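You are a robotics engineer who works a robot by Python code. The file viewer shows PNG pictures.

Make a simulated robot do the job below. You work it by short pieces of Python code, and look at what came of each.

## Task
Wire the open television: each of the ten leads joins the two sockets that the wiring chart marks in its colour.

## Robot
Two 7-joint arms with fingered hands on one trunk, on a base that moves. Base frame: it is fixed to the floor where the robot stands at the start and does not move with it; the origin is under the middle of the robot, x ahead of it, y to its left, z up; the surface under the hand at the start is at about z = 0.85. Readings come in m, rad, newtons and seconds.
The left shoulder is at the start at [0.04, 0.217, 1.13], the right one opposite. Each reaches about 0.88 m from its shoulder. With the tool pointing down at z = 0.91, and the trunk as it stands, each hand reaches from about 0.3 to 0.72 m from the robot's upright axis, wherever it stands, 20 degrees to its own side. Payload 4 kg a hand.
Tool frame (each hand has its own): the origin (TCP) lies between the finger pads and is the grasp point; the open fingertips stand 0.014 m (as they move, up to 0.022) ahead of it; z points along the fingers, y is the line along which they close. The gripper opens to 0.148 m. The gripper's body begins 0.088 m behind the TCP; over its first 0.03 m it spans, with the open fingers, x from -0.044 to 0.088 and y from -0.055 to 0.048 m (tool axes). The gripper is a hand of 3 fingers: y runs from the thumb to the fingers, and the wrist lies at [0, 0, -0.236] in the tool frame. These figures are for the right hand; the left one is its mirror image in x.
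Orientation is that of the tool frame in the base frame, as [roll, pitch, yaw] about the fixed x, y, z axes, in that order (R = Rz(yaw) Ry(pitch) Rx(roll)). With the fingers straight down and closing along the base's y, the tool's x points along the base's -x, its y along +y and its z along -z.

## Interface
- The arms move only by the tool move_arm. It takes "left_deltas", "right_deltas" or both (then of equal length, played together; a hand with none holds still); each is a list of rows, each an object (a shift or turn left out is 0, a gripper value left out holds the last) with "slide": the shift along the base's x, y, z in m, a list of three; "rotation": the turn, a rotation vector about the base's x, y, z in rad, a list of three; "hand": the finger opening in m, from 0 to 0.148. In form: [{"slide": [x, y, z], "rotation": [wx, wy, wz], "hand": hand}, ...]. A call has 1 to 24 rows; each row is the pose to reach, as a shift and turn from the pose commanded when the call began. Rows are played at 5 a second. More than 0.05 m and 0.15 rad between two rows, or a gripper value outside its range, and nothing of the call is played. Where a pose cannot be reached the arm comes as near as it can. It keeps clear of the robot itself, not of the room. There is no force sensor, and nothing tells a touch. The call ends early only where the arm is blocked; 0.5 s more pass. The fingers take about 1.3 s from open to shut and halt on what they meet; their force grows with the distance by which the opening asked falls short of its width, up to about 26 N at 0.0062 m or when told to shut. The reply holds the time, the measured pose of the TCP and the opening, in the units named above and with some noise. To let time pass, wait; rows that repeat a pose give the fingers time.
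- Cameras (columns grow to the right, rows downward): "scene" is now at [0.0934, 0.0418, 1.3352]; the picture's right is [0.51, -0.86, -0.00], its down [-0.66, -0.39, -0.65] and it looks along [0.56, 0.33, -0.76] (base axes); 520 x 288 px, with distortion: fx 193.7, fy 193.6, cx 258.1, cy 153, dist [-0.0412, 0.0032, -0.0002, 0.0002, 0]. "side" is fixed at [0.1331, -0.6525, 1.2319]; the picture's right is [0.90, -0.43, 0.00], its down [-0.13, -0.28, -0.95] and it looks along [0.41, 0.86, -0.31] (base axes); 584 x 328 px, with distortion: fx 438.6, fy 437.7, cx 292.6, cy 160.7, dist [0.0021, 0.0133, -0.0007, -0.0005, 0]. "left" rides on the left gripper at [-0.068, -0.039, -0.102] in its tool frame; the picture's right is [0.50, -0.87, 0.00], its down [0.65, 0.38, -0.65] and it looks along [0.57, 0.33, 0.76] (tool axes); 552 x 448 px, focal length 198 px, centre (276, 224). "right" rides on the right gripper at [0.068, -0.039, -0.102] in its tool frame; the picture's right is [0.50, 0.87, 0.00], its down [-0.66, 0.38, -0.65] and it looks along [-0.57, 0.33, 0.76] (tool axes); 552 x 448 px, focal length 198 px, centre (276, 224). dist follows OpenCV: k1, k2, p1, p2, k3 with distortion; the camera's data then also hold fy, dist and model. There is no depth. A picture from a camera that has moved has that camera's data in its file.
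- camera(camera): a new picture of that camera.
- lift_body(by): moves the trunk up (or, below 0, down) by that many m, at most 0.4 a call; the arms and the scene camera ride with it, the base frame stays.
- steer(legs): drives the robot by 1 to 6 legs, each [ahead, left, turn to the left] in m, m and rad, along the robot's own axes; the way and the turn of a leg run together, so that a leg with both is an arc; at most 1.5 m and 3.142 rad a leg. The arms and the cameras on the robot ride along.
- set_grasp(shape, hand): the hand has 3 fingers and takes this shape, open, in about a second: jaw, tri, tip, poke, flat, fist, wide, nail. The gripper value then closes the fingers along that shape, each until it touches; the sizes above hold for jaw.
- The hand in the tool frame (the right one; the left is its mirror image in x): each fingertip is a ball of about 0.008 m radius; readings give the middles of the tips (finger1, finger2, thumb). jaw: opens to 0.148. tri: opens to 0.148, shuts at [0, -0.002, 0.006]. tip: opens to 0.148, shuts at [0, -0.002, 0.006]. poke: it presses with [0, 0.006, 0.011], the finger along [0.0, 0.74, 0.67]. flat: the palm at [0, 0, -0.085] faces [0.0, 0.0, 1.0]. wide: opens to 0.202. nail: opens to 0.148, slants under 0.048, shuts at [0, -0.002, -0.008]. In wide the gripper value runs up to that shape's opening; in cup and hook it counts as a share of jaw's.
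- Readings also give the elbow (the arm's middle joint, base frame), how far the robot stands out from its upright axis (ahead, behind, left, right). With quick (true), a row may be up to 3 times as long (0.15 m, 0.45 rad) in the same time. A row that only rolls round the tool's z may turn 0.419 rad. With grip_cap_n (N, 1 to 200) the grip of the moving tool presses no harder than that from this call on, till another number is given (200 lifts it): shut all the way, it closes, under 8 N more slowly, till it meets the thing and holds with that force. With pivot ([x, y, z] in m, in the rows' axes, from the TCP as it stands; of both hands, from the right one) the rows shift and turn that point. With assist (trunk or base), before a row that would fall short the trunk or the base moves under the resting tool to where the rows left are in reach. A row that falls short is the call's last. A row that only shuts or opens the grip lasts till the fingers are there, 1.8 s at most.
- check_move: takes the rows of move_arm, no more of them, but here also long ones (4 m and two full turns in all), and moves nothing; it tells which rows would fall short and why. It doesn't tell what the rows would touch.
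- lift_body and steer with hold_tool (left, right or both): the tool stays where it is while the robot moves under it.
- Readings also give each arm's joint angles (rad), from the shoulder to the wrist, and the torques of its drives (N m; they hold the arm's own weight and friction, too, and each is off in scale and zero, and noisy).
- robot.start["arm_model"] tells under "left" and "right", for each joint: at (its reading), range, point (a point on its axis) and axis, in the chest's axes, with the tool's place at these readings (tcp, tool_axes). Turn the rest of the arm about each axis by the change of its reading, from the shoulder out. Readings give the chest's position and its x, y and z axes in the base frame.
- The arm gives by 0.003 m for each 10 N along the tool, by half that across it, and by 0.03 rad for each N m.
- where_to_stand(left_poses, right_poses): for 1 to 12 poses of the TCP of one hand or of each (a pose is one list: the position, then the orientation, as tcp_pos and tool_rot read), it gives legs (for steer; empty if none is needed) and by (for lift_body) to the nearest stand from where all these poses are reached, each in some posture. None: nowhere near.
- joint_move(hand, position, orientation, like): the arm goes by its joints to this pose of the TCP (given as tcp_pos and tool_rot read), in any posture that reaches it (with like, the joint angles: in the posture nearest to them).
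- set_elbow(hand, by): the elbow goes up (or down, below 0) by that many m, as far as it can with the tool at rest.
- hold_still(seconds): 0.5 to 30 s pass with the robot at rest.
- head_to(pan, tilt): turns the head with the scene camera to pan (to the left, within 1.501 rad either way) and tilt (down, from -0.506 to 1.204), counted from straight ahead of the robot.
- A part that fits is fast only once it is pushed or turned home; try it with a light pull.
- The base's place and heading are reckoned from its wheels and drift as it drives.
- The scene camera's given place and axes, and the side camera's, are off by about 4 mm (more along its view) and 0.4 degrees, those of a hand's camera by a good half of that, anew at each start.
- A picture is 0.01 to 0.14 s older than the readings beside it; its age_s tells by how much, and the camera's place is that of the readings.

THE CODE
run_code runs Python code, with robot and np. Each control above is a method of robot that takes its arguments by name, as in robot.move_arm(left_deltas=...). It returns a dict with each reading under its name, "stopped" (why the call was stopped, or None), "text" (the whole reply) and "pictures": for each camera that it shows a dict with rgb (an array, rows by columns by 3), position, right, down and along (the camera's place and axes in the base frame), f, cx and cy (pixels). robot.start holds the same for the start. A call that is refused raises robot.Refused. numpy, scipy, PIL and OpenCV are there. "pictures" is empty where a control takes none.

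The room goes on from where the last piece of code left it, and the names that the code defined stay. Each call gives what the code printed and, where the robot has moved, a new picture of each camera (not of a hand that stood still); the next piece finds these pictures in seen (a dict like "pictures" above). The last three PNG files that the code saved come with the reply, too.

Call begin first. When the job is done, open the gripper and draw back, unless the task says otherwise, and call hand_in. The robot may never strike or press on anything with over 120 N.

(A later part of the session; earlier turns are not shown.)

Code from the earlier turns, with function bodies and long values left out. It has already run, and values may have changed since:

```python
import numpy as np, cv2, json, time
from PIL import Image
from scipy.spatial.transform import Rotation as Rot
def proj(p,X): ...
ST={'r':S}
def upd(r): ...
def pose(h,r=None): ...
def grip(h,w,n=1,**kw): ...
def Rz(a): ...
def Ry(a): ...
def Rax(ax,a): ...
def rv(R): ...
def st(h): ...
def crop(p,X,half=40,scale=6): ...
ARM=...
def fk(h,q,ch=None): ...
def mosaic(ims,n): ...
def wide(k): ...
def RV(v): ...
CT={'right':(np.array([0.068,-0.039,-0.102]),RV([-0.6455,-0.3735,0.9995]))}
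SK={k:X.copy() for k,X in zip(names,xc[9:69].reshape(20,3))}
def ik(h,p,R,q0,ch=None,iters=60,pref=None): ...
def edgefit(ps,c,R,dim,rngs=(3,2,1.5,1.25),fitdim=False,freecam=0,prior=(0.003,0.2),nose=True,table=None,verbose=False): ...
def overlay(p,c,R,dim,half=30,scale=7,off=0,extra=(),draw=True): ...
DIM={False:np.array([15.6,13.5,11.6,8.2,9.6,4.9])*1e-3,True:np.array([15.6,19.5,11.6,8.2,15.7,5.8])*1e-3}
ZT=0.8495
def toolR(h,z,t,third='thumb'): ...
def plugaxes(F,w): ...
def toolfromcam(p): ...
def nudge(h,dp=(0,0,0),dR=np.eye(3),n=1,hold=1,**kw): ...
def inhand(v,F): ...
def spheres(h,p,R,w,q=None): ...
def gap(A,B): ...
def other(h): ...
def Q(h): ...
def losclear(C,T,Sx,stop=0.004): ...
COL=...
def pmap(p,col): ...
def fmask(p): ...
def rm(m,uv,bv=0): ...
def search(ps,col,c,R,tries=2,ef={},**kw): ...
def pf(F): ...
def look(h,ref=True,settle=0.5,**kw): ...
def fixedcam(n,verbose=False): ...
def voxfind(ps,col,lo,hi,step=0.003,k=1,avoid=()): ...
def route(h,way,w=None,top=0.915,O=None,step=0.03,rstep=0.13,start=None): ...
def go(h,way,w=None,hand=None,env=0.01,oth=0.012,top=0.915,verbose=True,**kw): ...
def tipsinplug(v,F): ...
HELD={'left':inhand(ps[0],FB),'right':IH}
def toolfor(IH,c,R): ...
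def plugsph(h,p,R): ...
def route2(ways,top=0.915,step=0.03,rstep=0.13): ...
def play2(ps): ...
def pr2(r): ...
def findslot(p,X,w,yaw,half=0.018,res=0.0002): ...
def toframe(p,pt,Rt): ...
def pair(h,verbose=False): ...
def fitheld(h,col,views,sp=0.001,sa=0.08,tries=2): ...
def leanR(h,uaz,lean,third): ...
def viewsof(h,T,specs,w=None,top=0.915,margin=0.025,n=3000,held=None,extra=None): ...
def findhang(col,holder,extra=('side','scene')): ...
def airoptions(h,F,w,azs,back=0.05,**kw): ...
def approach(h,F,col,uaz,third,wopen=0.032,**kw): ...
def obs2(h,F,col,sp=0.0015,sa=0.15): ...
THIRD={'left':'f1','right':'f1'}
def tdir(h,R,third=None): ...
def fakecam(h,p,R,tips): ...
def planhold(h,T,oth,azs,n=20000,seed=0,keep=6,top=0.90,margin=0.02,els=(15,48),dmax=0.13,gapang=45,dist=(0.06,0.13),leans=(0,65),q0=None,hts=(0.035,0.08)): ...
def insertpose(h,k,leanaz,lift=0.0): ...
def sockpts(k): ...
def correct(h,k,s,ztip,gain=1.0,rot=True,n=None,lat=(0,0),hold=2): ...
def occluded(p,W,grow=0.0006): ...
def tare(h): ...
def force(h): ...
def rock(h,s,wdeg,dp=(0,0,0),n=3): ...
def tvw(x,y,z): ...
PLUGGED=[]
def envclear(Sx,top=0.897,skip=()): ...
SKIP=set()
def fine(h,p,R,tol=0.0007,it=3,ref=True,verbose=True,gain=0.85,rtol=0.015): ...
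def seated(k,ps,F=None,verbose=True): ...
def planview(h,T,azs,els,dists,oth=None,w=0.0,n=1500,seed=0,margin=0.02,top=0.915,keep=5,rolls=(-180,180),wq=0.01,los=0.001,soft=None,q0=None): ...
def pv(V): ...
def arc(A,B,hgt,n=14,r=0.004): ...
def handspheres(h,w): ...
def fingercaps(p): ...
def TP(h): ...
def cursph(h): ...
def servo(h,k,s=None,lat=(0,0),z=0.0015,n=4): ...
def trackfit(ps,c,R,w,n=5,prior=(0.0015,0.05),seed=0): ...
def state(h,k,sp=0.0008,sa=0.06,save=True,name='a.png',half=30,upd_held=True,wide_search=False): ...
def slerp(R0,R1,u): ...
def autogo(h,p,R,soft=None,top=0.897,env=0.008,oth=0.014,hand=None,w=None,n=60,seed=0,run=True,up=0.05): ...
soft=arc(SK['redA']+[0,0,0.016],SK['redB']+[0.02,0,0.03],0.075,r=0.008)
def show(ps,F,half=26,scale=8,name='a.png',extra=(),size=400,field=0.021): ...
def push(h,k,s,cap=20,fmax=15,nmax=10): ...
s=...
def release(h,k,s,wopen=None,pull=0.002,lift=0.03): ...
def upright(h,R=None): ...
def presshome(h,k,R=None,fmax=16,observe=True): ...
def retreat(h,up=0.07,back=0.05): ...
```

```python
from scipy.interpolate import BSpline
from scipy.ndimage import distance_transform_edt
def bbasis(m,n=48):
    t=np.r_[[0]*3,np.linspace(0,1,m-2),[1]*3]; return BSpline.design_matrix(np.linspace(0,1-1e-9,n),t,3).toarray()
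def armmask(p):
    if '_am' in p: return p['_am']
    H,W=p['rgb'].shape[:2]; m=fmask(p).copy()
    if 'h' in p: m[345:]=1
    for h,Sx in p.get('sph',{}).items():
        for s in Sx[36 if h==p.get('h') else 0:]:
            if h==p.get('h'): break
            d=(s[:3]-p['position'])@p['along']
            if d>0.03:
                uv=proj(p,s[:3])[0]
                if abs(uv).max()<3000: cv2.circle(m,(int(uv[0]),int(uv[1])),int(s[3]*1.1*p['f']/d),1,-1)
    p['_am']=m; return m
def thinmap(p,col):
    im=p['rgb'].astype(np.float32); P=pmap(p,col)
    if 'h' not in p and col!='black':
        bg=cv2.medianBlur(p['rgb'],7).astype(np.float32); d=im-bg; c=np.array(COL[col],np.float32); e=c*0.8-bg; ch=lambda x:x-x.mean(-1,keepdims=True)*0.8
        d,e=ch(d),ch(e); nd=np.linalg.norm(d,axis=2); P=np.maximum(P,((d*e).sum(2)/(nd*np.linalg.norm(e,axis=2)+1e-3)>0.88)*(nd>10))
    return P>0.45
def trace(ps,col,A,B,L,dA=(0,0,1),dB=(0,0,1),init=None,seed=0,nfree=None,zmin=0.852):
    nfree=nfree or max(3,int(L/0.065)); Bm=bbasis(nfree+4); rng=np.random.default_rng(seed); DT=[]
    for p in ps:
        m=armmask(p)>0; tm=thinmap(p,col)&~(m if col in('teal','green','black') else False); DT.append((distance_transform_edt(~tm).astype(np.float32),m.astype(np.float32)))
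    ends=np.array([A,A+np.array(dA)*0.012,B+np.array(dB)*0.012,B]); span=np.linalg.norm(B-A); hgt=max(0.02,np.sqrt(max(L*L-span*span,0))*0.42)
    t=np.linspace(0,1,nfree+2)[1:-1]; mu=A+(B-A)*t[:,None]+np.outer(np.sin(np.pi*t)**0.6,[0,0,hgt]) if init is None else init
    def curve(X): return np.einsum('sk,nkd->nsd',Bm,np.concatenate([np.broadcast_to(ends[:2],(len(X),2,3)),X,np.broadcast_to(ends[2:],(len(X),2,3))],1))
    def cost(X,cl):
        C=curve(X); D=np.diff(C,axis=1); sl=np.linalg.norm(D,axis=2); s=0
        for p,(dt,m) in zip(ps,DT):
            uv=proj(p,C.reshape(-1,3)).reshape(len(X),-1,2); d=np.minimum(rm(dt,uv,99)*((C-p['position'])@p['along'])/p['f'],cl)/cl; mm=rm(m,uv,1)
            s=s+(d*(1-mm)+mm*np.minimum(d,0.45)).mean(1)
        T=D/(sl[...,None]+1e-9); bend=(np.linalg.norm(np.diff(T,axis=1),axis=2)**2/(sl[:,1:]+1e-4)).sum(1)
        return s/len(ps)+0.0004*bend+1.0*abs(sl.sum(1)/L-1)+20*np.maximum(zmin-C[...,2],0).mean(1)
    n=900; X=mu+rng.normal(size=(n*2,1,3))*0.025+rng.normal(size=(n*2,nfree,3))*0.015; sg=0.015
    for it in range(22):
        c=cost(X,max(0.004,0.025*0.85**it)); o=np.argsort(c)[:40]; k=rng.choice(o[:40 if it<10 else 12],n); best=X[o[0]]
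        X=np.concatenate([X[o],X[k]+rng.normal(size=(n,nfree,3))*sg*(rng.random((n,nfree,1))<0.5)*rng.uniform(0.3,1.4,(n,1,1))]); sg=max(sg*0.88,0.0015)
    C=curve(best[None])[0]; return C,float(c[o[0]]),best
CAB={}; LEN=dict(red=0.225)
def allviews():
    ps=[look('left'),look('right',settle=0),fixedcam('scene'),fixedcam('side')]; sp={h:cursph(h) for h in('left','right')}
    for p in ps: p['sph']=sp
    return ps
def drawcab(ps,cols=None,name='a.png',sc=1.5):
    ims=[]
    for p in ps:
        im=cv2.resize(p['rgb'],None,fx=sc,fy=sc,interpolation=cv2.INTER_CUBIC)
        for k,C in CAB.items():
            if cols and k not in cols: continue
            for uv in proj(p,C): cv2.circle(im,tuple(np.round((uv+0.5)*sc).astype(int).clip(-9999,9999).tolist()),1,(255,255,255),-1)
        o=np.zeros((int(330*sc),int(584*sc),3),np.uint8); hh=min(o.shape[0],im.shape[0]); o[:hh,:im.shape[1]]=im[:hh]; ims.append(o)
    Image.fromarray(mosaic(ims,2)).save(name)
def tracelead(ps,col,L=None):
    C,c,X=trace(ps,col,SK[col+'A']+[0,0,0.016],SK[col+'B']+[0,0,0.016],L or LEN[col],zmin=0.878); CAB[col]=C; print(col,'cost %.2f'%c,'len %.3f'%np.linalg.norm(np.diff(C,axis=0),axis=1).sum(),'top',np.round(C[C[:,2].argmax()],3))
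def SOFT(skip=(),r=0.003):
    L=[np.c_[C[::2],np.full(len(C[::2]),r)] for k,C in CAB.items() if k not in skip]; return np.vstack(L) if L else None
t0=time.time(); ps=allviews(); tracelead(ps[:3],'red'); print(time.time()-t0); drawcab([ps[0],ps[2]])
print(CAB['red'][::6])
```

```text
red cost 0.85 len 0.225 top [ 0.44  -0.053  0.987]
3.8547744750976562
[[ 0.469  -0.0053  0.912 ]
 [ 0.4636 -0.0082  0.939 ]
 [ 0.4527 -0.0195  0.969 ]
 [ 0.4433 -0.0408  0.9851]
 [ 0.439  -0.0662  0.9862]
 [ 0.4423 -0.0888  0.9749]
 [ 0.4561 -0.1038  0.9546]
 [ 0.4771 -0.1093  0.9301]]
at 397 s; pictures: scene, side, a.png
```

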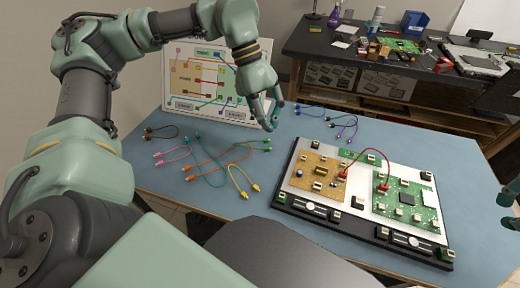

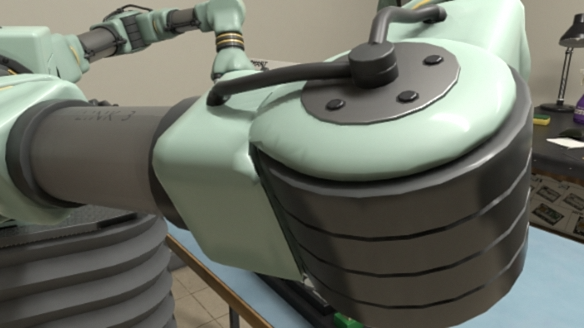

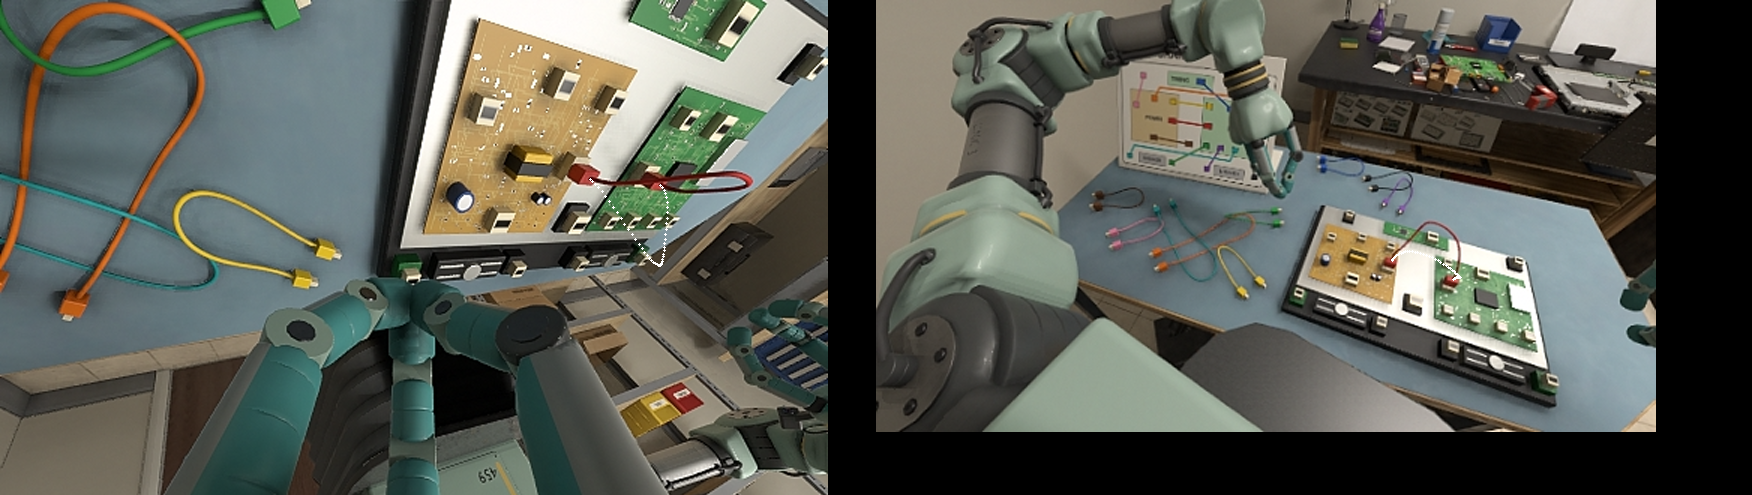

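```python
def tablefit(ps,col,xy,yaw,sa=0.25,sp=0.004,z=None):
    F=search(ps,col,np.array([xy[0],xy[1],0.856]),Rz(yaw),sp=sp,sa=sa,table=z or ZT,tries=2,ef=dict(freecam=0.0005)); pf(F); print('   on edge' if abs(F['R'][2,1])>0.7 else '   flat','az %.0f'%np.degrees(np.arctan2(F['R'][1,0],F['R'][0,0]))); return F
R=leanR('left',68,35,'thumb'); 
for third in ['thumb','f1']:
    R=leanR('left',68,45,third); r=route('left',[(np.array([0.33,0.215,0.93]),R),(np.array([0.335,0.19,0.865]),R)],0.03,top=0.897); print(third,r['ok'],r['env'],r['q'])
THIRD['left']='f1'
go('left',[(np.array([0.335,0.225,0.92]),leanR('left',68,35,'f1'))],hand=0.05,top=0.897)
v1=look('left'); FY=[tablefit([v1],'yellow',xy,-112) for xy in [(0.3365,0.191),(0.2995,0.207)]]
Image.fromarray(np.hstack([overlay(v1,F['c'],F['R'],F['dim'],24,8,F['offs'][0]) for F in FY])).save('b.png')
```

```text
thumb True -0.009 [ 1.4219  1.1677 -1.7566  2.0533 -1.3041  1.1918  1.4429]
f1 True -0.009 [ 1.364   1.1711 -1.6824  2.0536 -1.3342  1.2213 -0.6422]
route left ok True env 0.041 oth 0.427 lim 0.37 [ 1.57  1.24 -1.67  2.14 -1.47  1.44 -0.54] 5
c [0.3343 0.191  0.8554] a [-0.257 -0.966 -0.002] Y [ 0.006 -0.004  1.   ] q [0.8] sd [0.7 0.7 0.6 0.5 0.5 0.6] s [109. 108.]
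   on edge az -105
c [0.298  0.2086 0.8559] a [-0.223 -0.975  0.003] Y [0.005 0.002 1.   ] q [0.81] sd [0.9 0.7 0.6 0.5 0.5 1. ] s [81. 81.]
   on edge az -103
at 400 s; pictures: scene, left, side, b.png
```

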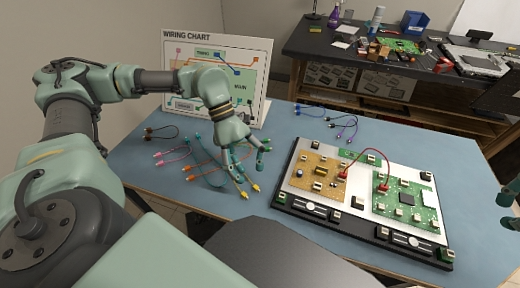

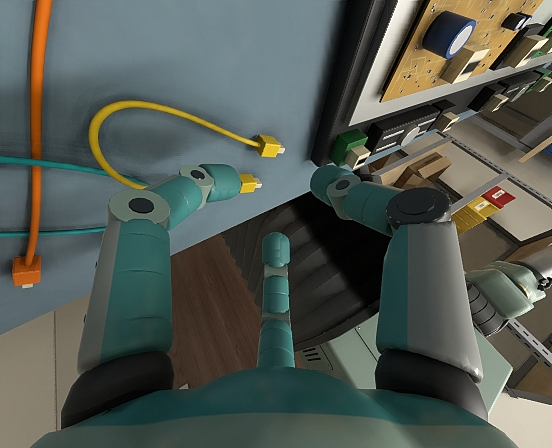

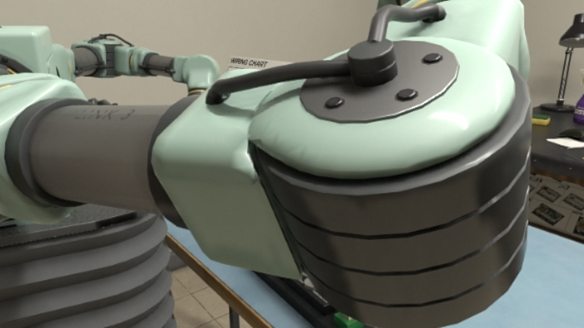

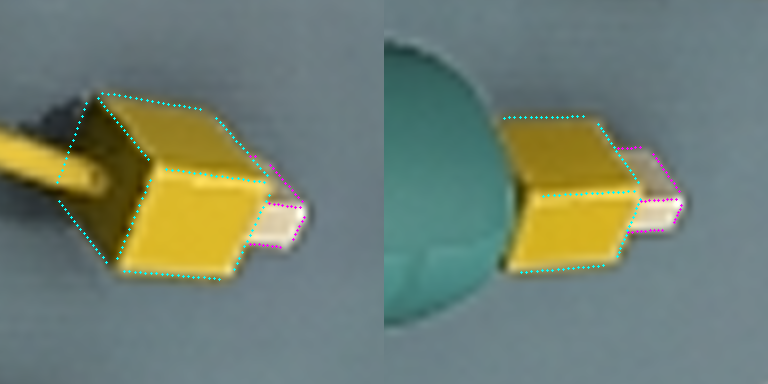

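```python
def grasppose(h,F,w,th=48,ac=-0.004,uc=None,third='thumb',rev=False):
    a,u,H,Wd=plugaxes(F,w); s,c=np.sin(np.radians(th)),np.cos(np.radians(th)); a=-a if rev else a
    if uc is None: uc=max(0.0093-H,0.002)
    z=a*s-u*c; t=a*c+u*s; R=toolR(h,z,t,third); rs=(Wd+0.0065)/0.866
    return F['c']+a*ac+u*uc+t*rs/2-z*0.0052,R
def refit(h,F,col,z=None):
    v=look(h,ref=False); zt=z or ZT
    F2=edgefit([v],F['c'],F['R'],DIM[wide(col)],rngs=(4,3,2,1.5,1.25),table=(zt,0.0004))
    if F2['q'][0]<0.65: F2=search([v],col,F['c'],F['R'],sp=0.002,sa=0.1,table=zt,tries=1)
    print('   refit',np.round((F2['c']-F['c'])*1000,1),np.round(F2['q'],2),F2['n']); return F2,v
def firm(h,col,caps=(3,7,12)):
    for cap in caps:
        r=grip(h,0.0,n=2,grip_cap_n=cap); t=TP(h); print('   cap',cap,'w',r[h+'_width'],'r',np.round(np.hypot(*t[:,:2].T)*1000,1),'z',np.round(t[:,2]*1000,1))
def tablegrasp(h,F,col,third,z=None,caps=(3,7,12),**kw):
    w=wide(col); Wd=plugaxes(F,w)[3]; wopen=round(2*Wd+0.015,3); THIRD[h]=third
    pg,Rg=grasppose(h,F,w,third=third,**kw)
    go(h,[(pg+[0,0,0.035],Rg)],hand=wopen+0.012,top=0.897,env=0.003); fine(h,pg+[0,0,0.016],Rg,it=1,ref=False,verbose=False)
    F,v=refit(h,F,col,z); pg,Rg=grasppose(h,F,w,third=third,**kw); grip(h,wopen)
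    fine(h,pg+[0,0,0.012],Rg,it=2,ref=False,tol=0.001); nudge(h,[0,0,-0.0105],n=3,hold=2)
    F,v=refit(h,F,col,z); pg,Rg=grasppose(h,F,w,third=third,**kw); pt,Rt=toolfromcam(v); e=pg-pt; print('   err',np.round(e*1000,1),np.round(np.degrees(rv(Rg@Rt.T)),1))
    if np.linalg.norm(e)>0.005 or F['q'][0]<0.5: show([v],F); raise RuntimeError('grasp off')
    if np.linalg.norm(e)>0.0007: nudge(h,e,hold=2)
    im0=overlay(v,F['c'],F['R'],F['dim'],32,6); firm(h,col,caps); v=look(h,ref=False); HELD[h]=inhand(v,F)
    nudge(h,[0,0,0.02],n=4,hold=1); v2=look(h,ref=False); pt,Rt=toolfromcam(v2)
    Image.fromarray(np.hstack([im0,crop(v,F['c'],32,6),crop(v2,pt+Rt@HELD[h][0],32,6)])).save('a.png'); print('   lifted w',ST['r'][h+'_width'])
    return F
F=tablegrasp('left',FY[0],'yellow','f1')
```

```text
route left ok True env 0.028 oth 0.437 lim 0.40 [ 1.52  1.25 -1.8   2.12 -1.21  1.13  2.58] 25
   refit [1.2 0.3 0.7] [0.8] [191]
  fine [[1.4, 1.6, -2.4], [0.0, -0.7, -0.9], [-0.2, -0.5, -0.6]] [ 0.  -0.2 -0.3]
   refit [-0.2  0.1  0. ] [0.68] [171]
   err [ 0.2  0.1 -2.8] [-0.1 -0.3 -0.1]
   cap 3 w 0.0119 r [ 8.6 15.4 14.6] z [6.7 5.8 4.9]
   cap 7 w 0.0112 r [ 6.3 13.6 13.5] z [4.4 6.2 5. ]
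   cap 12 w 0.0102 r [ 7.1 12.1 13.5] z [3.7 6.4 5. ]
   lifted w 0.011
at 418 s; pictures: scene, left, side, a.png
```

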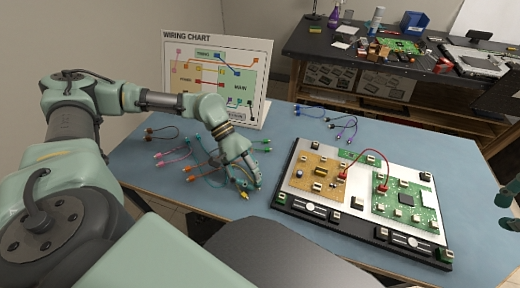

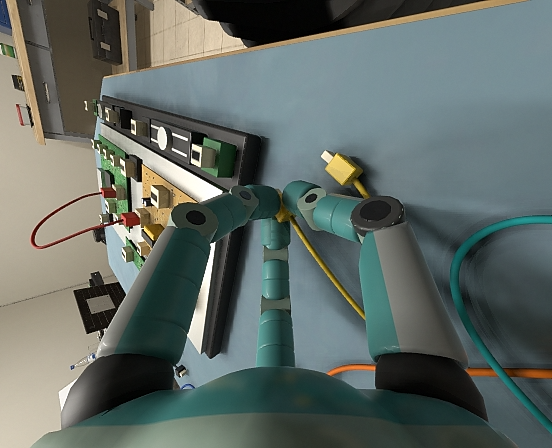

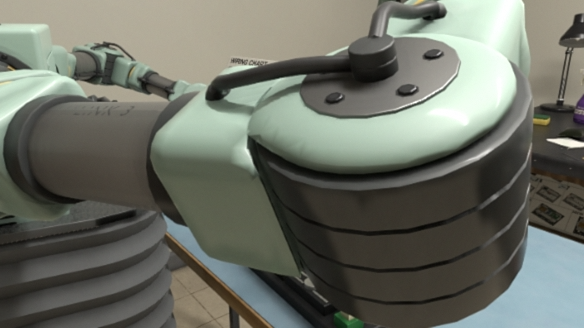

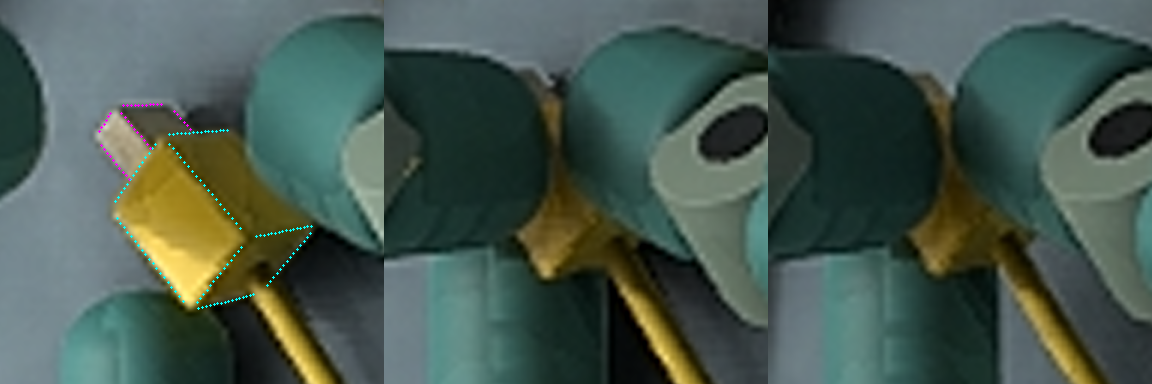

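```python
def holdR(h,az,th,third):
    a=Rz(az)@np.array([1.,0,0]); u=np.array([0,0,1.]); s,c=np.sin(np.radians(th)),np.cos(np.radians(th)); return toolR(h,a*s-u*c,a*c+u*s,third)
p,R=pose('left'); go('left',[(p+[0.02,0.01,0.10],R),(np.array([0.43,0.19,1.17]),holdR('left',-100,55,'f1'))],top=0.897,step=0.015)
autogo('right',[0.40,0.05,1.04],leanR('right',-110,40,'f1'),soft=arc(SK['redA'],SK['redB'],0.11,r=0.03),hand=0.05)
def findhang(col,holder,L=0.3):
    upd(robot.hold_still(seconds=1)); ps=allviews(); pa=pose(holder)[0]
    X=voxfind(ps[:3],col,np.maximum(pa+[-0.12,-0.12,-L],[0,-1,0.91]),pa+[0.12,0.12,-0.06]); print(X)
    use=[p for p in ps[:2] if (lambda uv:10<uv[0]<542 and 10<uv[1]<340)(proj(p,X[0][0])[0])]
    if len(use)<2: use.append(ps[2])
    F=search(use,col,X[0][0],Ry(90),sp=0.002,sa=0.3,rollfree=True,tries=3,ef=dict(freecam=0.0005)); pf(F); print('Z az %.0f'%np.degrees(np.arctan2(F['R'][1,2],F['R'][0,2])),'dist %.3f'%np.linalg.norm(F['c']-pa)); show(use,F,size=300); return F,ps
FB,ps=findhang('yellow','left'); st('left')
```

```text
route left ok True env 0.037 oth 0.425 lim 0.35 [ 1.93  1.05 -1.55  1.67 -1.02  1.65  2.65] 21
autogo right try 0 env 0.079 oth 0.027 [ 1.56  0.47 -1.24  2.26 -2.18  1.48  1.23] 15
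[(array([0.4386, 0.2492, 0.9598]), np.float32(0.57176834))]
c [0.4392 0.2484 0.9573] a [-0.092  0.135 -0.987] Y [ 0.878  0.478 -0.017] q [0.75 0.63] sd [0.8 0.6 0.7 3.5 4.6 2.5] s [41. 41. 41.]
Z az -62 dist 0.220
left tcp [0.4321 0.1902 1.1688] z [-0.1399 -0.8066 -0.5743] y [ 0.8032 -0.4317  0.4105] w 0.0093 q [1.95, 1.047, -1.569, 1.674, -1.009, 1.644, 2.66] err [ 2.1  0.2 -1.2]
at 429 s; pictures: scene, right, left, side, a.png
```

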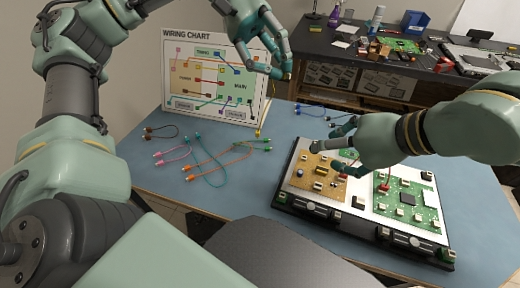

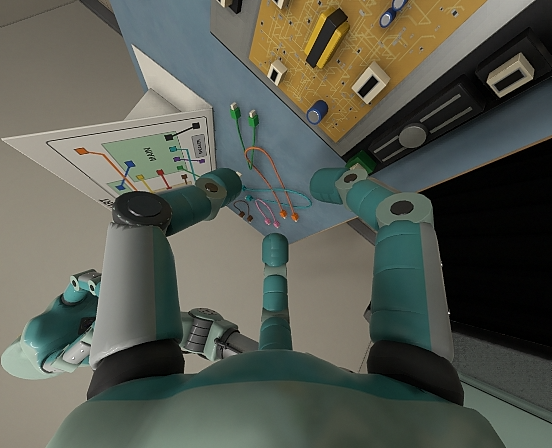

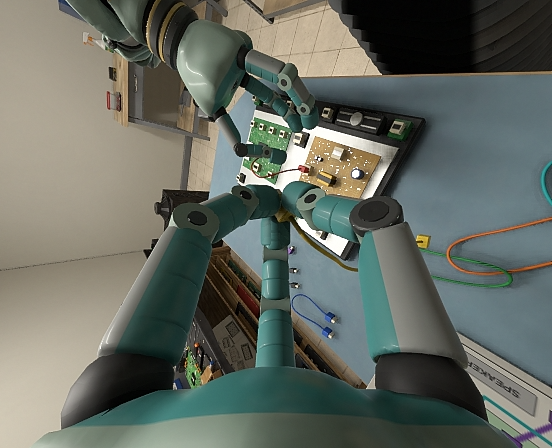

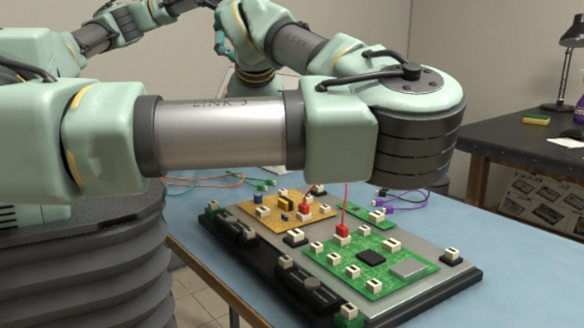

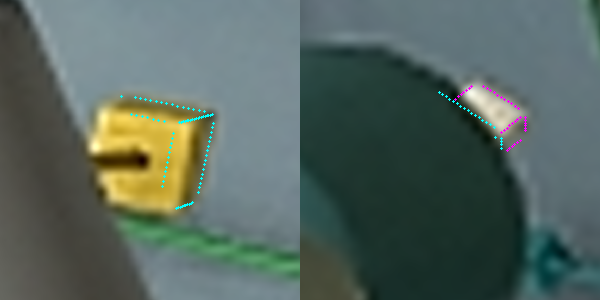

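```python
p,R=pose('right'); go('right',[(p+[0,-0.05,0.02],R)])
go('left',[(np.array([0.43,0.2,1.17]),holdR('left',-10,10,'f1')),(np.array([0.43,0.21,1.15]),leanR('left',90,0,'f1'))],step=0.02,rstep=0.1)
FB,ps=findhang('yellow','left'); st('left')
```

```text
route right ok True env 0.104 oth 0.160 lim 0.23 [ 1.58  0.62 -1.17  2.29 -2.04  1.48  1.11] 2
route left ok True env 0.229 oth 0.162 lim 0.64 [ 2.23  0.72 -1.69  1.77 -1.81  2.22 -0.23] 68
[(array([0.4609, 0.1634, 0.9704]), np.float32(0.75893325))]
c [0.4614 0.1641 0.9703] a [-0.007 -0.06  -0.998] Y [ 0.923  0.383 -0.029] q [0.63 0.77] sd [0.4 0.5 0.6 1.5 0.9 1.7] s [83. 83. 83.]
Z az -67 dist 0.189
left tcp [0.4271 0.2091 1.1507] z [-0.0014  0.0008 -1.    ] y [-0.8637  0.504   0.0016] w 0.0092 q [2.218, 0.721, -1.677, 1.784, -1.824, 2.229, -0.229] err [-2.9 -0.9  0.7]
at 448 s; pictures: scene, right, left, side, a.png
```

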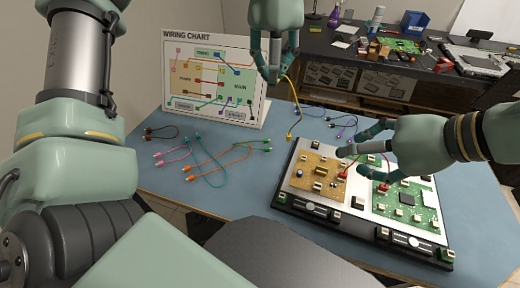

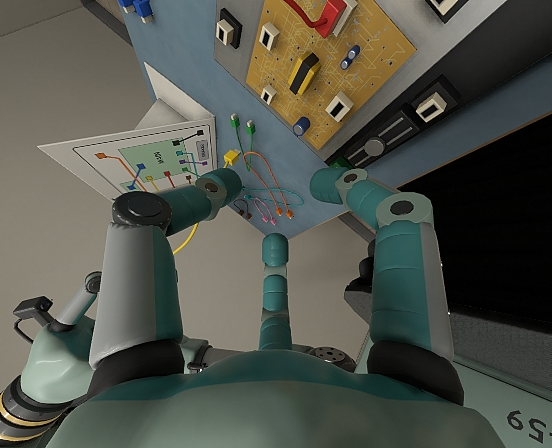

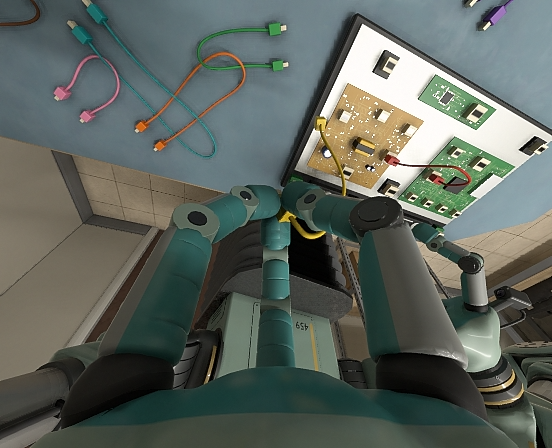

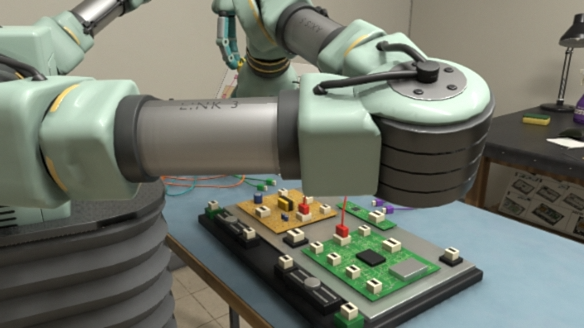

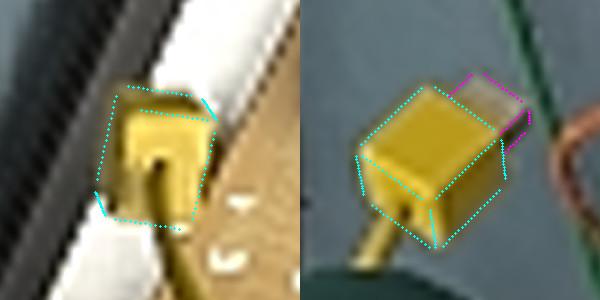

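```python
def airpose(h,F,w,uaz,th=60,ac=-0.004,uc=None,third='thumb',face=None,verbose=False):
    R=F['R']; a=R[:,0]; want=Rz(uaz)@np.array([1.,0,0]); k=face or (1 if abs(R[:,1]@want)>abs(R[:,2]@want) else 2); u=R[:,k]*np.sign(R[:,k]@want); full=[0,0.020 if w else 0.014,0.012]
    H,Wd=full[k]/2,full[3-k]/2; s,c=np.sin(np.radians(th)),np.cos(np.radians(th)); z=a*s-u*c; t=a*c+u*s; rs=(Wd+0.006)/0.866
    if uc is None: uc=np.clip(H+0.0045-(rs/2+0.007)*0.9,-0.0015,0.002)
    if verbose: print('face',k,'uaz %.0f'%np.degrees(np.arctan2(u[1],u[0])),'uc',round(uc*1000,1))
    return F['c']+a*ac+u*uc+t*rs/2-z*0.0045,toolR(h,z,t,third)
def hangcable(F,holder):
    A=pose(holder)[0]; B=F['c']; t=np.linspace(0.1,1,10); return np.c_[B+(A-B)*np.c_[t**4,t**4,np.minimum(t*1.15,1.05)],np.full(10,0.008)]
def airgrab(h,col,F,face=2,uaz=None,third=None,close=True,**kw):
    w=wide(col); opts=[]; pref=-100 if h=='right' else 100; soft=SOFT(); O=cursph(other(h))
    for sgn in (1,-1):
        u=F['R'][:,face]*sgn; az=np.degrees(np.arctan2(u[1],u[0]))
        if uaz is not None and np.cos(np.radians(az-uaz))<0: continue
        for th3 in ([third] if third else ['thumb','f1']):
            pg,Rg=airpose(h,F,w,az,third=th3,face=face,**kw); ud=-Rg[:,2]*[1,1,0]; ud=u*[1,1,0]; ud/=np.linalg.norm(ud); pre=pg+ud*0.06+[0,0,0.02]
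            r=route(h,[(pre,Rg),(pg,Rg)],0.045,top=0.897)
            if not r['ok']: print('  opt',round(az),th3,'no ik'); continue
            Sx=spheres(h,pg,Rg,0.045,r['q']); g=gap(Sx,O); e=envclear(Sx).min(); gs=gap(Sx,soft) if soft is not None else 1
            print('  opt',round(az),th3,'oth %.3f env %.3f soft %.3f lim %.2f n %d'%(g,e,gs,r['lim'],len(r['ps'])))
            if g>0.012 and e>0.01 and r['lim']>0.12: opts.append((min(r['lim'],0.6)+5*min(g,0.04)+10*min(gs,0.01)-0.008*len(r['ps']),az,th3,pre,pg,Rg))
    if not opts: raise RuntimeError('no grab option')
    _,az,third,pre,pg,Rg=max(opts,key=lambda o:o[0]); THIRD[h]=third; print('chosen',round(az),third)
    sf=np.vstack([hangcable(F,other(h)),[np.r_[F['c'],0.015]]]+([soft] if soft is not None else []))
    autogo(h,pre,Rg,soft=sf,hand=0.05); go(h,[(pg-Rg[:,2]*0.012+(pre-pg)*0.1,Rg)],top=0.897,oth=0.008,verbose=False,step=0.015)
    wopen=(0.036 if w and face==2 else 0.03); F0=F
    for i in range(4):
        v,o,pt,Rt=pair(h); ps=[v]+([o] if (lambda uv:10<uv[0]<542 and 10<uv[1]<340)(proj(o,F['c'])[0]) else [])
        F=search(ps,col,F['c'],F['R'],sp=0.003 if i==0 else 0.0015,sa=0.12,rollfree=(i==0),tries=2 if i==0 else 1,ef=dict(freecam=0.0005)); pf(F)
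        if F['q'][0]<0.55: show(ps,F); raise RuntimeError('poor fit')
        pg,Rg=airpose(h,F,w,az,third=third,face=face,**kw); e=pg-pt; er=np.degrees(rv(Rg@Rt.T)); print('   err',np.round(e*1000,1),np.round(er,1))
        if np.linalg.norm(er)>35: show(ps,F); ST['F']=F; raise RuntimeError('plug has turned')
        if np.linalg.norm(e)<0.0012 and np.linalg.norm(er)<3.5 and ST['r'][h+'_width']<wopen+0.004: break
        fine(h,pg,Rg,it=2,tol=0.0006,verbose=False)
        if ST['r'][h+'_width']>wopen+0.004: grip(h,wopen)
    else: show(ps,F); ST['F']=F; raise RuntimeError('not settled')
    ims=[overlay(v,F['c'],F['R'],F['dim'],28,5)]
    firm(h,col,(3,7,13)); F,ps=obs2(h,F,col); ims+=[overlay(p,F['c'],F['R'],F['dim'],28,5,oo) for p,oo in zip(ps,F['offs'])]
    Image.fromarray(np.hstack(ims)).save('a.png'); return F
CAB['red']=arc(SK['redA']+[0,0,0.016],SK['redB']+[0,0,0.016],0.085,48)[:,:3]+np.outer(np.sin(np.linspace(0,np.pi,48)),[0.02,0,0])
FB=airgrab('right','yellow',FB)
```

```text
opt -67 thumb oth 0.061 env 0.053 soft 0.098 lim 0.40 n 15
  opt -67 f1 oth 0.061 env 0.053 soft 0.100 lim 0.42 n 10
  opt 113 thumb no ik
  opt 113 f1 no ik
chosen -67 f1
autogo right try 0 env 0.071 oth 0.053 [ 1.64  0.14 -1.46  1.35 -1.68  1.64 -0.2 ] 7
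c [0.4614 0.1687 0.9685] a [-0.012  0.001 -1.   ] Y [ 0.85   0.527 -0.01 ] q [0.72 0.79] sd [0.4 0.4 0.6 0.7 0.9 1. ] s [135. 135.]
   err [ -5.6  11.  -12.7] [3.6 0.5 8.9]
c [0.4623 0.1668 0.9699] a [-0.005  0.007 -1.   ] Y [ 0.881  0.474 -0.001] q [0.79 0.69] sd [0.4 0.4 0.5 0.5 0.8 1.2] s [138.]
   err [ 0.8 -1.9  0.2] [ 0.2 -0.4 -3.5]
c [0.4624 0.1667 0.97  ] a [-0.013  0.005 -1.   ] Y [ 0.886  0.464 -0.009] q [0.76 0.67] sd [0.4 0.4 0.5 0.5 0.7 1.2] s [136.]
   err [-0.1 -0.2  0.1] [ 0.1  0.3 -0.6]
   cap 3 w 0.0097 r [ 7.3 14.6 11.9] z [4.3 5.8 5.5]
   cap 7 w 0.0075 r [ 5.2 14.7 11.3] z [4. 6. 6.]
   cap 13 w 0.0078 r [ 2.4 12.2 10.8] z [1.7 4.8 5.2]
c [0.4607 0.1683 0.9715] a [-0.109  0.404 -0.908] Y [0.959 0.283 0.011] q [0.35 0.63] sd [0.5 0.4 0.6 1.3 1.5 2.3] s [27. 30.]
   w 0.0074 tips [[-4.0, 3.0, 9.5], [-2.0, -8.8, 3.7], [-0.3, 11.0, 0.4]] r [ 2.4 11.6 10.8] theta 82
at 463 s; pictures: scene, right, side, a.png
```

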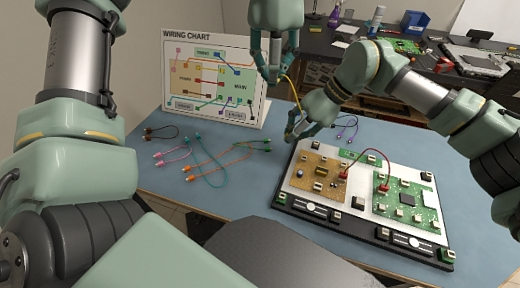

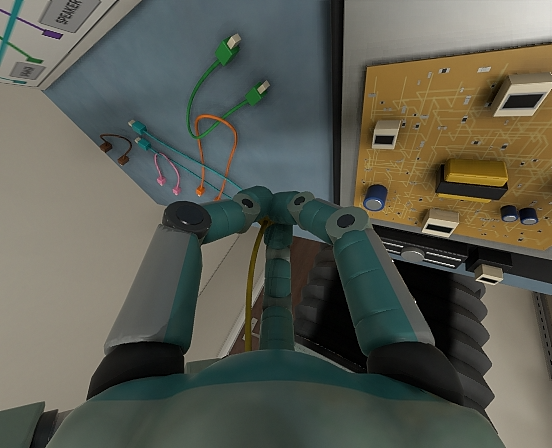

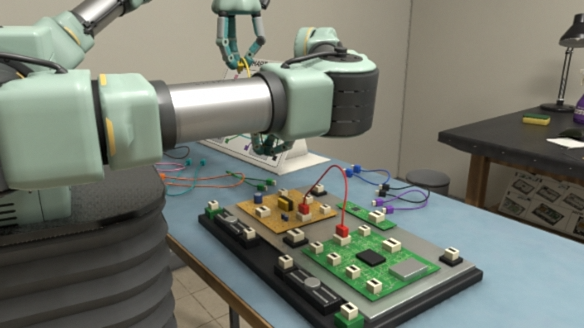

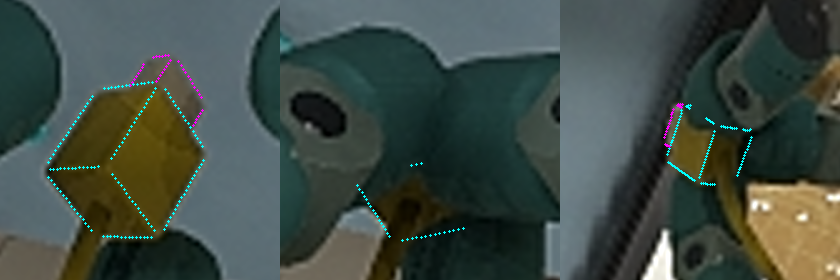

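```python
grip('right',0.0,grip_cap_n=8)
def planhold(h,T,oth,camazs,n=6000,seed=0,keep=6,top=0.897,margin=0.018,els=(15,50),dmax=0.135,gapang=50,leans=(-5,65),q0=None,hts=(0.03,0.085),soft=None,azs=None,dist=(0.055,0.13)):
    rng=np.random.default_rng(seed); O=np.vstack(oth); tips=TP(h); q0=Q(h) if q0 is None else q0; sh=fk(h,q0)[2][1]; cands=[]; cm=np.mean(camazs); hw=(camazs[1]-camazs[0])/2
    pts=T+np.array([[0,0,-0.004],[0,0,0.024],[0.011,0,0.004],[-0.011,0,0.004],[0,0.011,0.004],[0,-0.011,0.004],[0,0,0.01]]); N=n*12
    az=rng.uniform(cm-hw-50,cm+hw+50,N) if azs is None else rng.uniform(*azs,N); d=rng.uniform(*dist,N); P=T+np.c_[d*np.cos(np.radians(az)),d*np.sin(np.radians(az)),rng.uniform(*hts,N)]
    uaz=az+rng.uniform(-gapang,gapang,N); lean=rng.uniform(*leans,N); rl=rng.uniform(-25,25,N)
    Rs=Rot.from_euler('yz',np.c_[lean,uaz],degrees=True).as_matrix()@leanR(h,0,0,THIRD[h])@Rot.from_rotvec(np.outer(np.radians(rl),[0,0,1])).as_matrix()
    C=P+Rs@CT[h][0]; b=C-T; el=np.degrees(np.arcsin(b[:,2]/np.linalg.norm(b,axis=1))); caz=np.degrees(np.arctan2(b[:,1],b[:,0])); wd=np.linalg.norm(P-0.236*Rs[:,:,2]-sh,axis=1)
    X=np.einsum('ni,nij->nj',-b,Rs@CT[h][1]); uv=X[:,:2]/X[:,2:]*198.4+[275.5,223.5]; daz=(caz-cm+180)%360-180
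    ok=(np.linalg.norm(P-T,axis=1)<dmax)&(wd>0.29)&(wd<0.63)&(el>els[0])&(el<els[1])&(abs(daz)<hw)&(X[:,2]>0)&(uv[:,0]>55)&(uv[:,0]<497)&(uv[:,1]>40)&(uv[:,1]<320)
    base=X[:,2]+0.0006*abs(el-28)+0.0003*np.maximum(0,lean-40)+0.0002*abs(uaz-az); idx=np.where(ok)[0]; idx=idx[np.argsort(base[idx])]
    for i in idx[:n]:
        p,R=P[i],Rs[i]; Sx=np.vstack([spheres(h,p,R,tips),plugsph(h,p,R)])
        if gap(Sx,O)<margin or losclear(C[i],T+[0,0,0.002],oth[0])<0.001: continue
        v=fakecam(h,p,R,tips)
        if occluded(v,pts,0.0015).any() or envclear(Sx,top).min()<0.011: continue
        pen=0 if soft is None else 3*max(0,0.01-gap(Sx,soft))+3*max(0,0.004-losclear(C[i],T,soft,0.02))
        cands.append((base[i]+pen,p,R,dict(camaz=round(caz[i]),el=round(el[i]),dist=round(float(np.linalg.norm(b[i])),3),az=round(az[i]),uaz=round(uaz[i]),lean=round(lean[i]),roll=round(rl[i]),uv=np.round(uv[i]).tolist(),pen=round(float(pen),3))))
        if len(cands)>150: break
    cands.sort(key=lambda c:c[0]); out=[]
    for c in cands[:60]:
        for d7 in (0,2.5,-2.5):
            qq=q0.copy(); qq[6]=np.clip(qq[6]+d7,-2.9,2.9); q,e=ik(h,c[1],c[2],qq,iters=40)
            if e<1e-3: break
        if e>1e-3: continue
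        a=ARM[h]; lim=np.minimum(q-a['lo'],a['hi']-q).min(); Sx=spheres(h,c[1],c[2],tips,q)
        if lim<0.1 or envclear(Sx,top).min()<0.011 or gap(Sx,O)<margin: continue
        out.append((c[0]+0.003*np.abs(q-q0).max(),c[1],c[2],q,c[3]))
        if len(out)>=keep*2: break
    out.sort(key=lambda c:c[0]); return out[:keep]
def insoptions(h,k,leanazs,hold=True,keep=3,half=48,**kw):
    res={}; o=other(h); soft=SOFT()
    for la in leanazs:
        pI,RI,yd=insertpose(h,k,la); SKIP.add(k); r=route(h,[(pI+[0,0,0.05],RI),(pI,RI)],TP(h),top=0.89,O=np.array([[9,9,9,0.]])); SKIP.discard(k)
        if not r['ok']: print('lean',la,'no ik',np.round(r['q'],2)); continue
        Sx=spheres(h,pI,RI,TP(h),r['q']); print('lean',la,'env %.4f lim %.2f soft %.3f'%(envclear(Sx,0.89).min(),r['lim'],gap(Sx,soft)),np.round(r['q'],2))
        SI=[spheres(h,pI+[0,0,z],RI,TP(h),r['q']) for z in (0.008,0,0.03)]; gz=np.degrees(np.arctan2(*(-tdir(h,RI))[1::-1]))
        if hold: V=planhold(o,SK[k],SI,(gz-half,gz+half),soft=soft,keep=keep,**kw)
        else: V=planview(o,SK[k]+[0,0,0.003],(gz-half,gz+half),(14,45),(0.125,0.22),oth=SI,w=TP(o),n=6000,top=0.897,soft=np.vstack([soft,ST['own']]) if 'own' in ST else soft,keep=keep,**kw)
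        for c in V: print('    ',round(c[0],3),c[1],np.round(c[3],2),c[4] if hold else (np.round(c[4][:3],2),np.round(c[4][3]),round(c[4][4]),round(float(c[4][5]),3)))
        res[la]=(pI,RI,V)
    return res
t0=time.time(); OP=insoptions('right','yellowB',[9,189]); print(time.time()-t0)
```

```text
lean 9 env 0.0073 lim 0.63 soft 0.006 [ 1.79  0.28 -1.93  1.4  -1.86  1.77 -1.93]
     0.161 [ 0.4317 -0.1673  0.9294] [ 1.69 -0.21 -1.72  1.83 -2.7   1.92  1.98] {'camaz': 172, 'el': 35, 'dist': 0.195, 'az': -148, 'uaz': -189, 'lean': 35, 'roll': 22, 'uv': [370.0, 65.0], 'pen': 0.0}
     0.163 [ 0.4189 -0.1504  0.9296] [ 1.65 -0.1  -1.69  1.99 -2.73  1.86  2.  ] {'camaz': 163, 'el': 32, 'dist': 0.198, 'az': -157, 'uaz': -201, 'lean': 34, 'roll': 13, 'uv': [384.0, 73.0], 'pen': 0.0}
     0.163 [ 0.4609 -0.1562  0.9391] [ 1.67 -0.13 -1.7   1.85 -2.73  1.86  1.89] {'camaz': 163, 'el': 42, 'dist': 0.176, 'az': -144, 'uaz': -194, 'lean': 36, 'roll': 20, 'uv': [324.0, 76.0], 'pen': 0.0}
lean 189 env 0.0067 lim 0.79 soft 0.003 [ 1.6   0.54 -1.6   1.7  -2.07  1.69  1.35]
     0.145 [0.5485 0.0201 0.9323] [ 1.71  0.2  -1.74  1.21 -1.77  1.78 -1.34] {'camaz': 43, 'el': 48, 'dist': 0.179, 'az': 84, 'uaz': 37, 'lean': 10, 'roll': 18, 'uv': [430.0, 66.0], 'pen': 0.0}
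     0.148 [0.5258 0.0174 0.9356] [ 1.68  0.27 -1.67  1.33 -1.74  1.75 -1.14] {'camaz': 52, 'el': 48, 'dist': 0.18, 'az': 95, 'uaz': 46, 'lean': 15, 'roll': 20, 'uv': [408.0, 56.0], 'pen': 0.0}
     0.151 [0.5571 0.0182 0.9376] [ 1.68  0.13 -1.76  0.94 -1.66  1.92 -1.77] {'camaz': 38, 'el': 46, 'dist': 0.185, 'az': 80, 'uaz': 31, 'lean': 20, 'roll': 22, 'uv': [393.0, 45.0], 'pen': 0.0}
1.3190453052520752
at 464 s; pictures: scene, side
```

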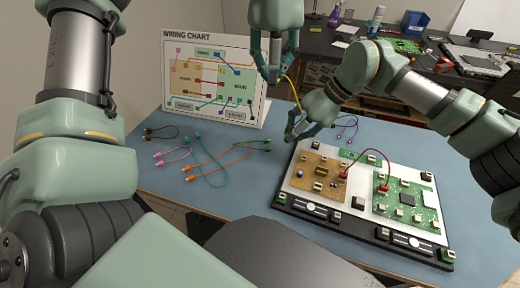

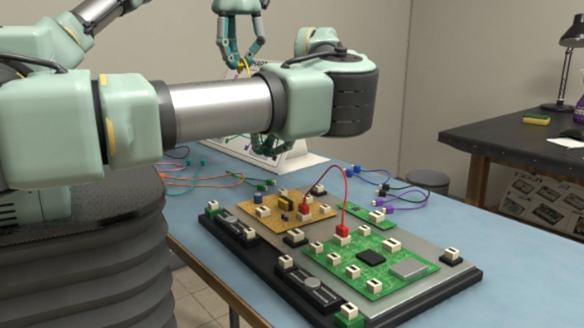

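```python
def nosepts(h,p,R):
    c,Rp=HELD[h]; return p+(c+np.array([[0.016,0,0],[0.009,0.004,0],[0.009,-0.004,0],[0,0,0],[-0.008,0,0]])@Rp.T)@R.T
def planmutual(center,n=4000,seed=0,keep=3):
    rng=np.random.default_rng(seed); out=[]; tp={h:TP(h) for h in('left','right')}; qs={h:Q(h) for h in tp}
    for i in range(n):
        az=rng.uniform(60,120); d=rng.uniform(0.07,0.11); e=Rz(az)@np.array([d/2,0,0]); dz=rng.uniform(-0.015,0.015)
        P={'left':center+e+[0,0,dz],'right':center-e-[0,0,dz]}; R={h:leanR(h,az+(0 if h=='left' else 180)+rng.uniform(-40,40),rng.uniform(15,45),THIRD[h])@Rz(rng.uniform(-20,20)) for h in P}; sc=0
        for h in P:
            o=other(h); v=fakecam(o,P[o],R[o],tp[o]); W=nosepts(h,P[h],R[h]); uv=proj(v,W)
            if (uv[:,0]<60).any() or (uv[:,0]>490).any() or (uv[:,1]<40).any() or (uv[:,1]>320).any(): sc=None; break
            b=v['position']-W[3]; b/=np.linalg.norm(b); Rp=R[h]@HELD[h][1]; g=-tdir(h,R[h]); g-=Rp[:,0]*(g@Rp[:,0]); g/=np.linalg.norm(g); el=np.degrees(np.arcsin(-b@Rp[:,0])); bh=b-Rp[:,0]*(b@Rp[:,0]); da=np.degrees(np.arccos(np.clip(bh@g/np.linalg.norm(bh),-1,1)))
            if da>42 or el>45 or occluded(v,W,0.005).any(): sc=None; break
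            sc+=(W[3]-v['position'])@v['along']+0.001*abs(da-24)+0.001*abs(el-22)
        if sc is not None: out.append((sc,P,R))
    out.sort(key=lambda c:c[0]); res=[]
    for sc,P,R in out[:25]:
        r=route2({h:[(P[h],R[h])] for h in P},top=0.9)
        if r['ok'] and r['oth']>0.02 and min(r['env'].values())>0.02 and min(np.minimum(r['q'][h]-ARM[h]['lo'],ARM[h]['hi']-r['q'][h]).min() for h in P)>0.1: res.append((sc,P,R,r))
        if len(res)>=keep: break
    print(len(out),'mutual candidates'); return res
def fitheld(h,col,views,sp=0.001,sa=0.08,tries=2):
    F=search(views,col,*HELD[h],sp=sp,sa=sa,tries=tries,ef=dict(freecam=0.0003)); t=TP(h)
    print(h,'q',np.round(F['q'],2),F['n'],'tips',np.round((t-F['c'])@F['R']*1000,1).tolist(),'theta %.0f'%np.degrees(np.arcsin(F['R'][2,0])),'moved',np.round((F['c']-HELD[h][0])*1000,1),np.round(np.degrees(rv(HELD[h][1].T@F['R'])),1)); HELD[h]=(F['c'],F['R']); return F
def inspect(col,hs=('left','right'),sp=0.002,sa=0.18):
    v,o,pt,Rt=pair('left'); V={'left':v,'right':o}; ims=[]
    for h in hs:
        pt,Rt=toolfromcam(V[h]); VW=[toframe(V[other(h)],pt,Rt),toframe(V[h],pt,Rt)]; F=fitheld(h,col,VW,sp=sp,sa=sa,tries=3); show(VW,F,size=340,name='t.png'); ims.append(np.array(Image.open('t.png')))
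    import os; os.remove('t.png'); Image.fromarray(np.hstack(ims)).save('a.png')
HELD['left']=(HELD['left'][0],Rax(np.cross(HELD['left'][1][:,0],[0,0,1]),15)@HELD['left'][1])
t0=time.time(); M=planmutual(np.array([0.45,0.17,1.01])); print(time.time()-t0)
for sc,P_,R_,r in M: print(round(sc,3),P_); pr2(r)
if M: play2(M[0][3]['ps']); inspect('yellow')
```

```text
139 mutual candidates
2.8289172649383545
0.357 {'left': array([0.4562, 0.2051, 1.0222]), 'right': array([0.4438, 0.1349, 0.9978])}
route2 True None {'left': np.float64(0.119), 'right': np.float64(0.061)} oth 0.034 dist 0.172 {'left': [1.86, 0.8, -1.67, 1.68, -1.66, 1.95, -0.99], 'right': [1.66, 0.13, -1.49, 2.02, -2.47, 1.61, 1.59]}
0.366 {'left': array([0.456 , 0.2068, 1.0004]), 'right': array([0.444 , 0.1332, 1.0196])}
route2 True None {'left': np.float64(0.101), 'right': np.float64(0.066)} oth 0.034 dist 0.156 {'left': [1.63, 1.09, -1.41, 2.09, -1.8, 1.48, 0.28], 'right': [1.69, 0.11, -1.42, 1.53, -1.75, 1.61, 0.29]}
0.367 {'left': array([0.4506, 0.2137, 1.0066]), 'right': array([0.4494, 0.1263, 1.0134])}
route2 True None {'left': np.float64(0.109), 'right': np.float64(0.066)} oth 0.034 dist 0.153 {'left': [1.69, 1.08, -1.43, 2.17, -1.92, 1.55, 0.49], 'right': [1.76, 0.03, -1.52, 1.38, -1.71, 1.74, -0.23]}
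left q [0.7  0.44] [141, 54] tips [[-0.4, 9.2, 4.5], [-5.5, -0.5, -8.7], [-6.0, -1.7, 14.7]] theta 57 moved [-1.6  4.4  1. ] [-3.1 -2.3  5.9]
right q [0.61 0.58] [135, 31] tips [[-4.4, 0.4, 12.1], [-1.8, -11.8, 2.4], [-3.0, 10.1, 1.3]] theta 88 moved [ 0.  -1.2  0.3] [-6.4  3.9 -6.5]
at 468 s; pictures: scene, right, left, side, a.png
```

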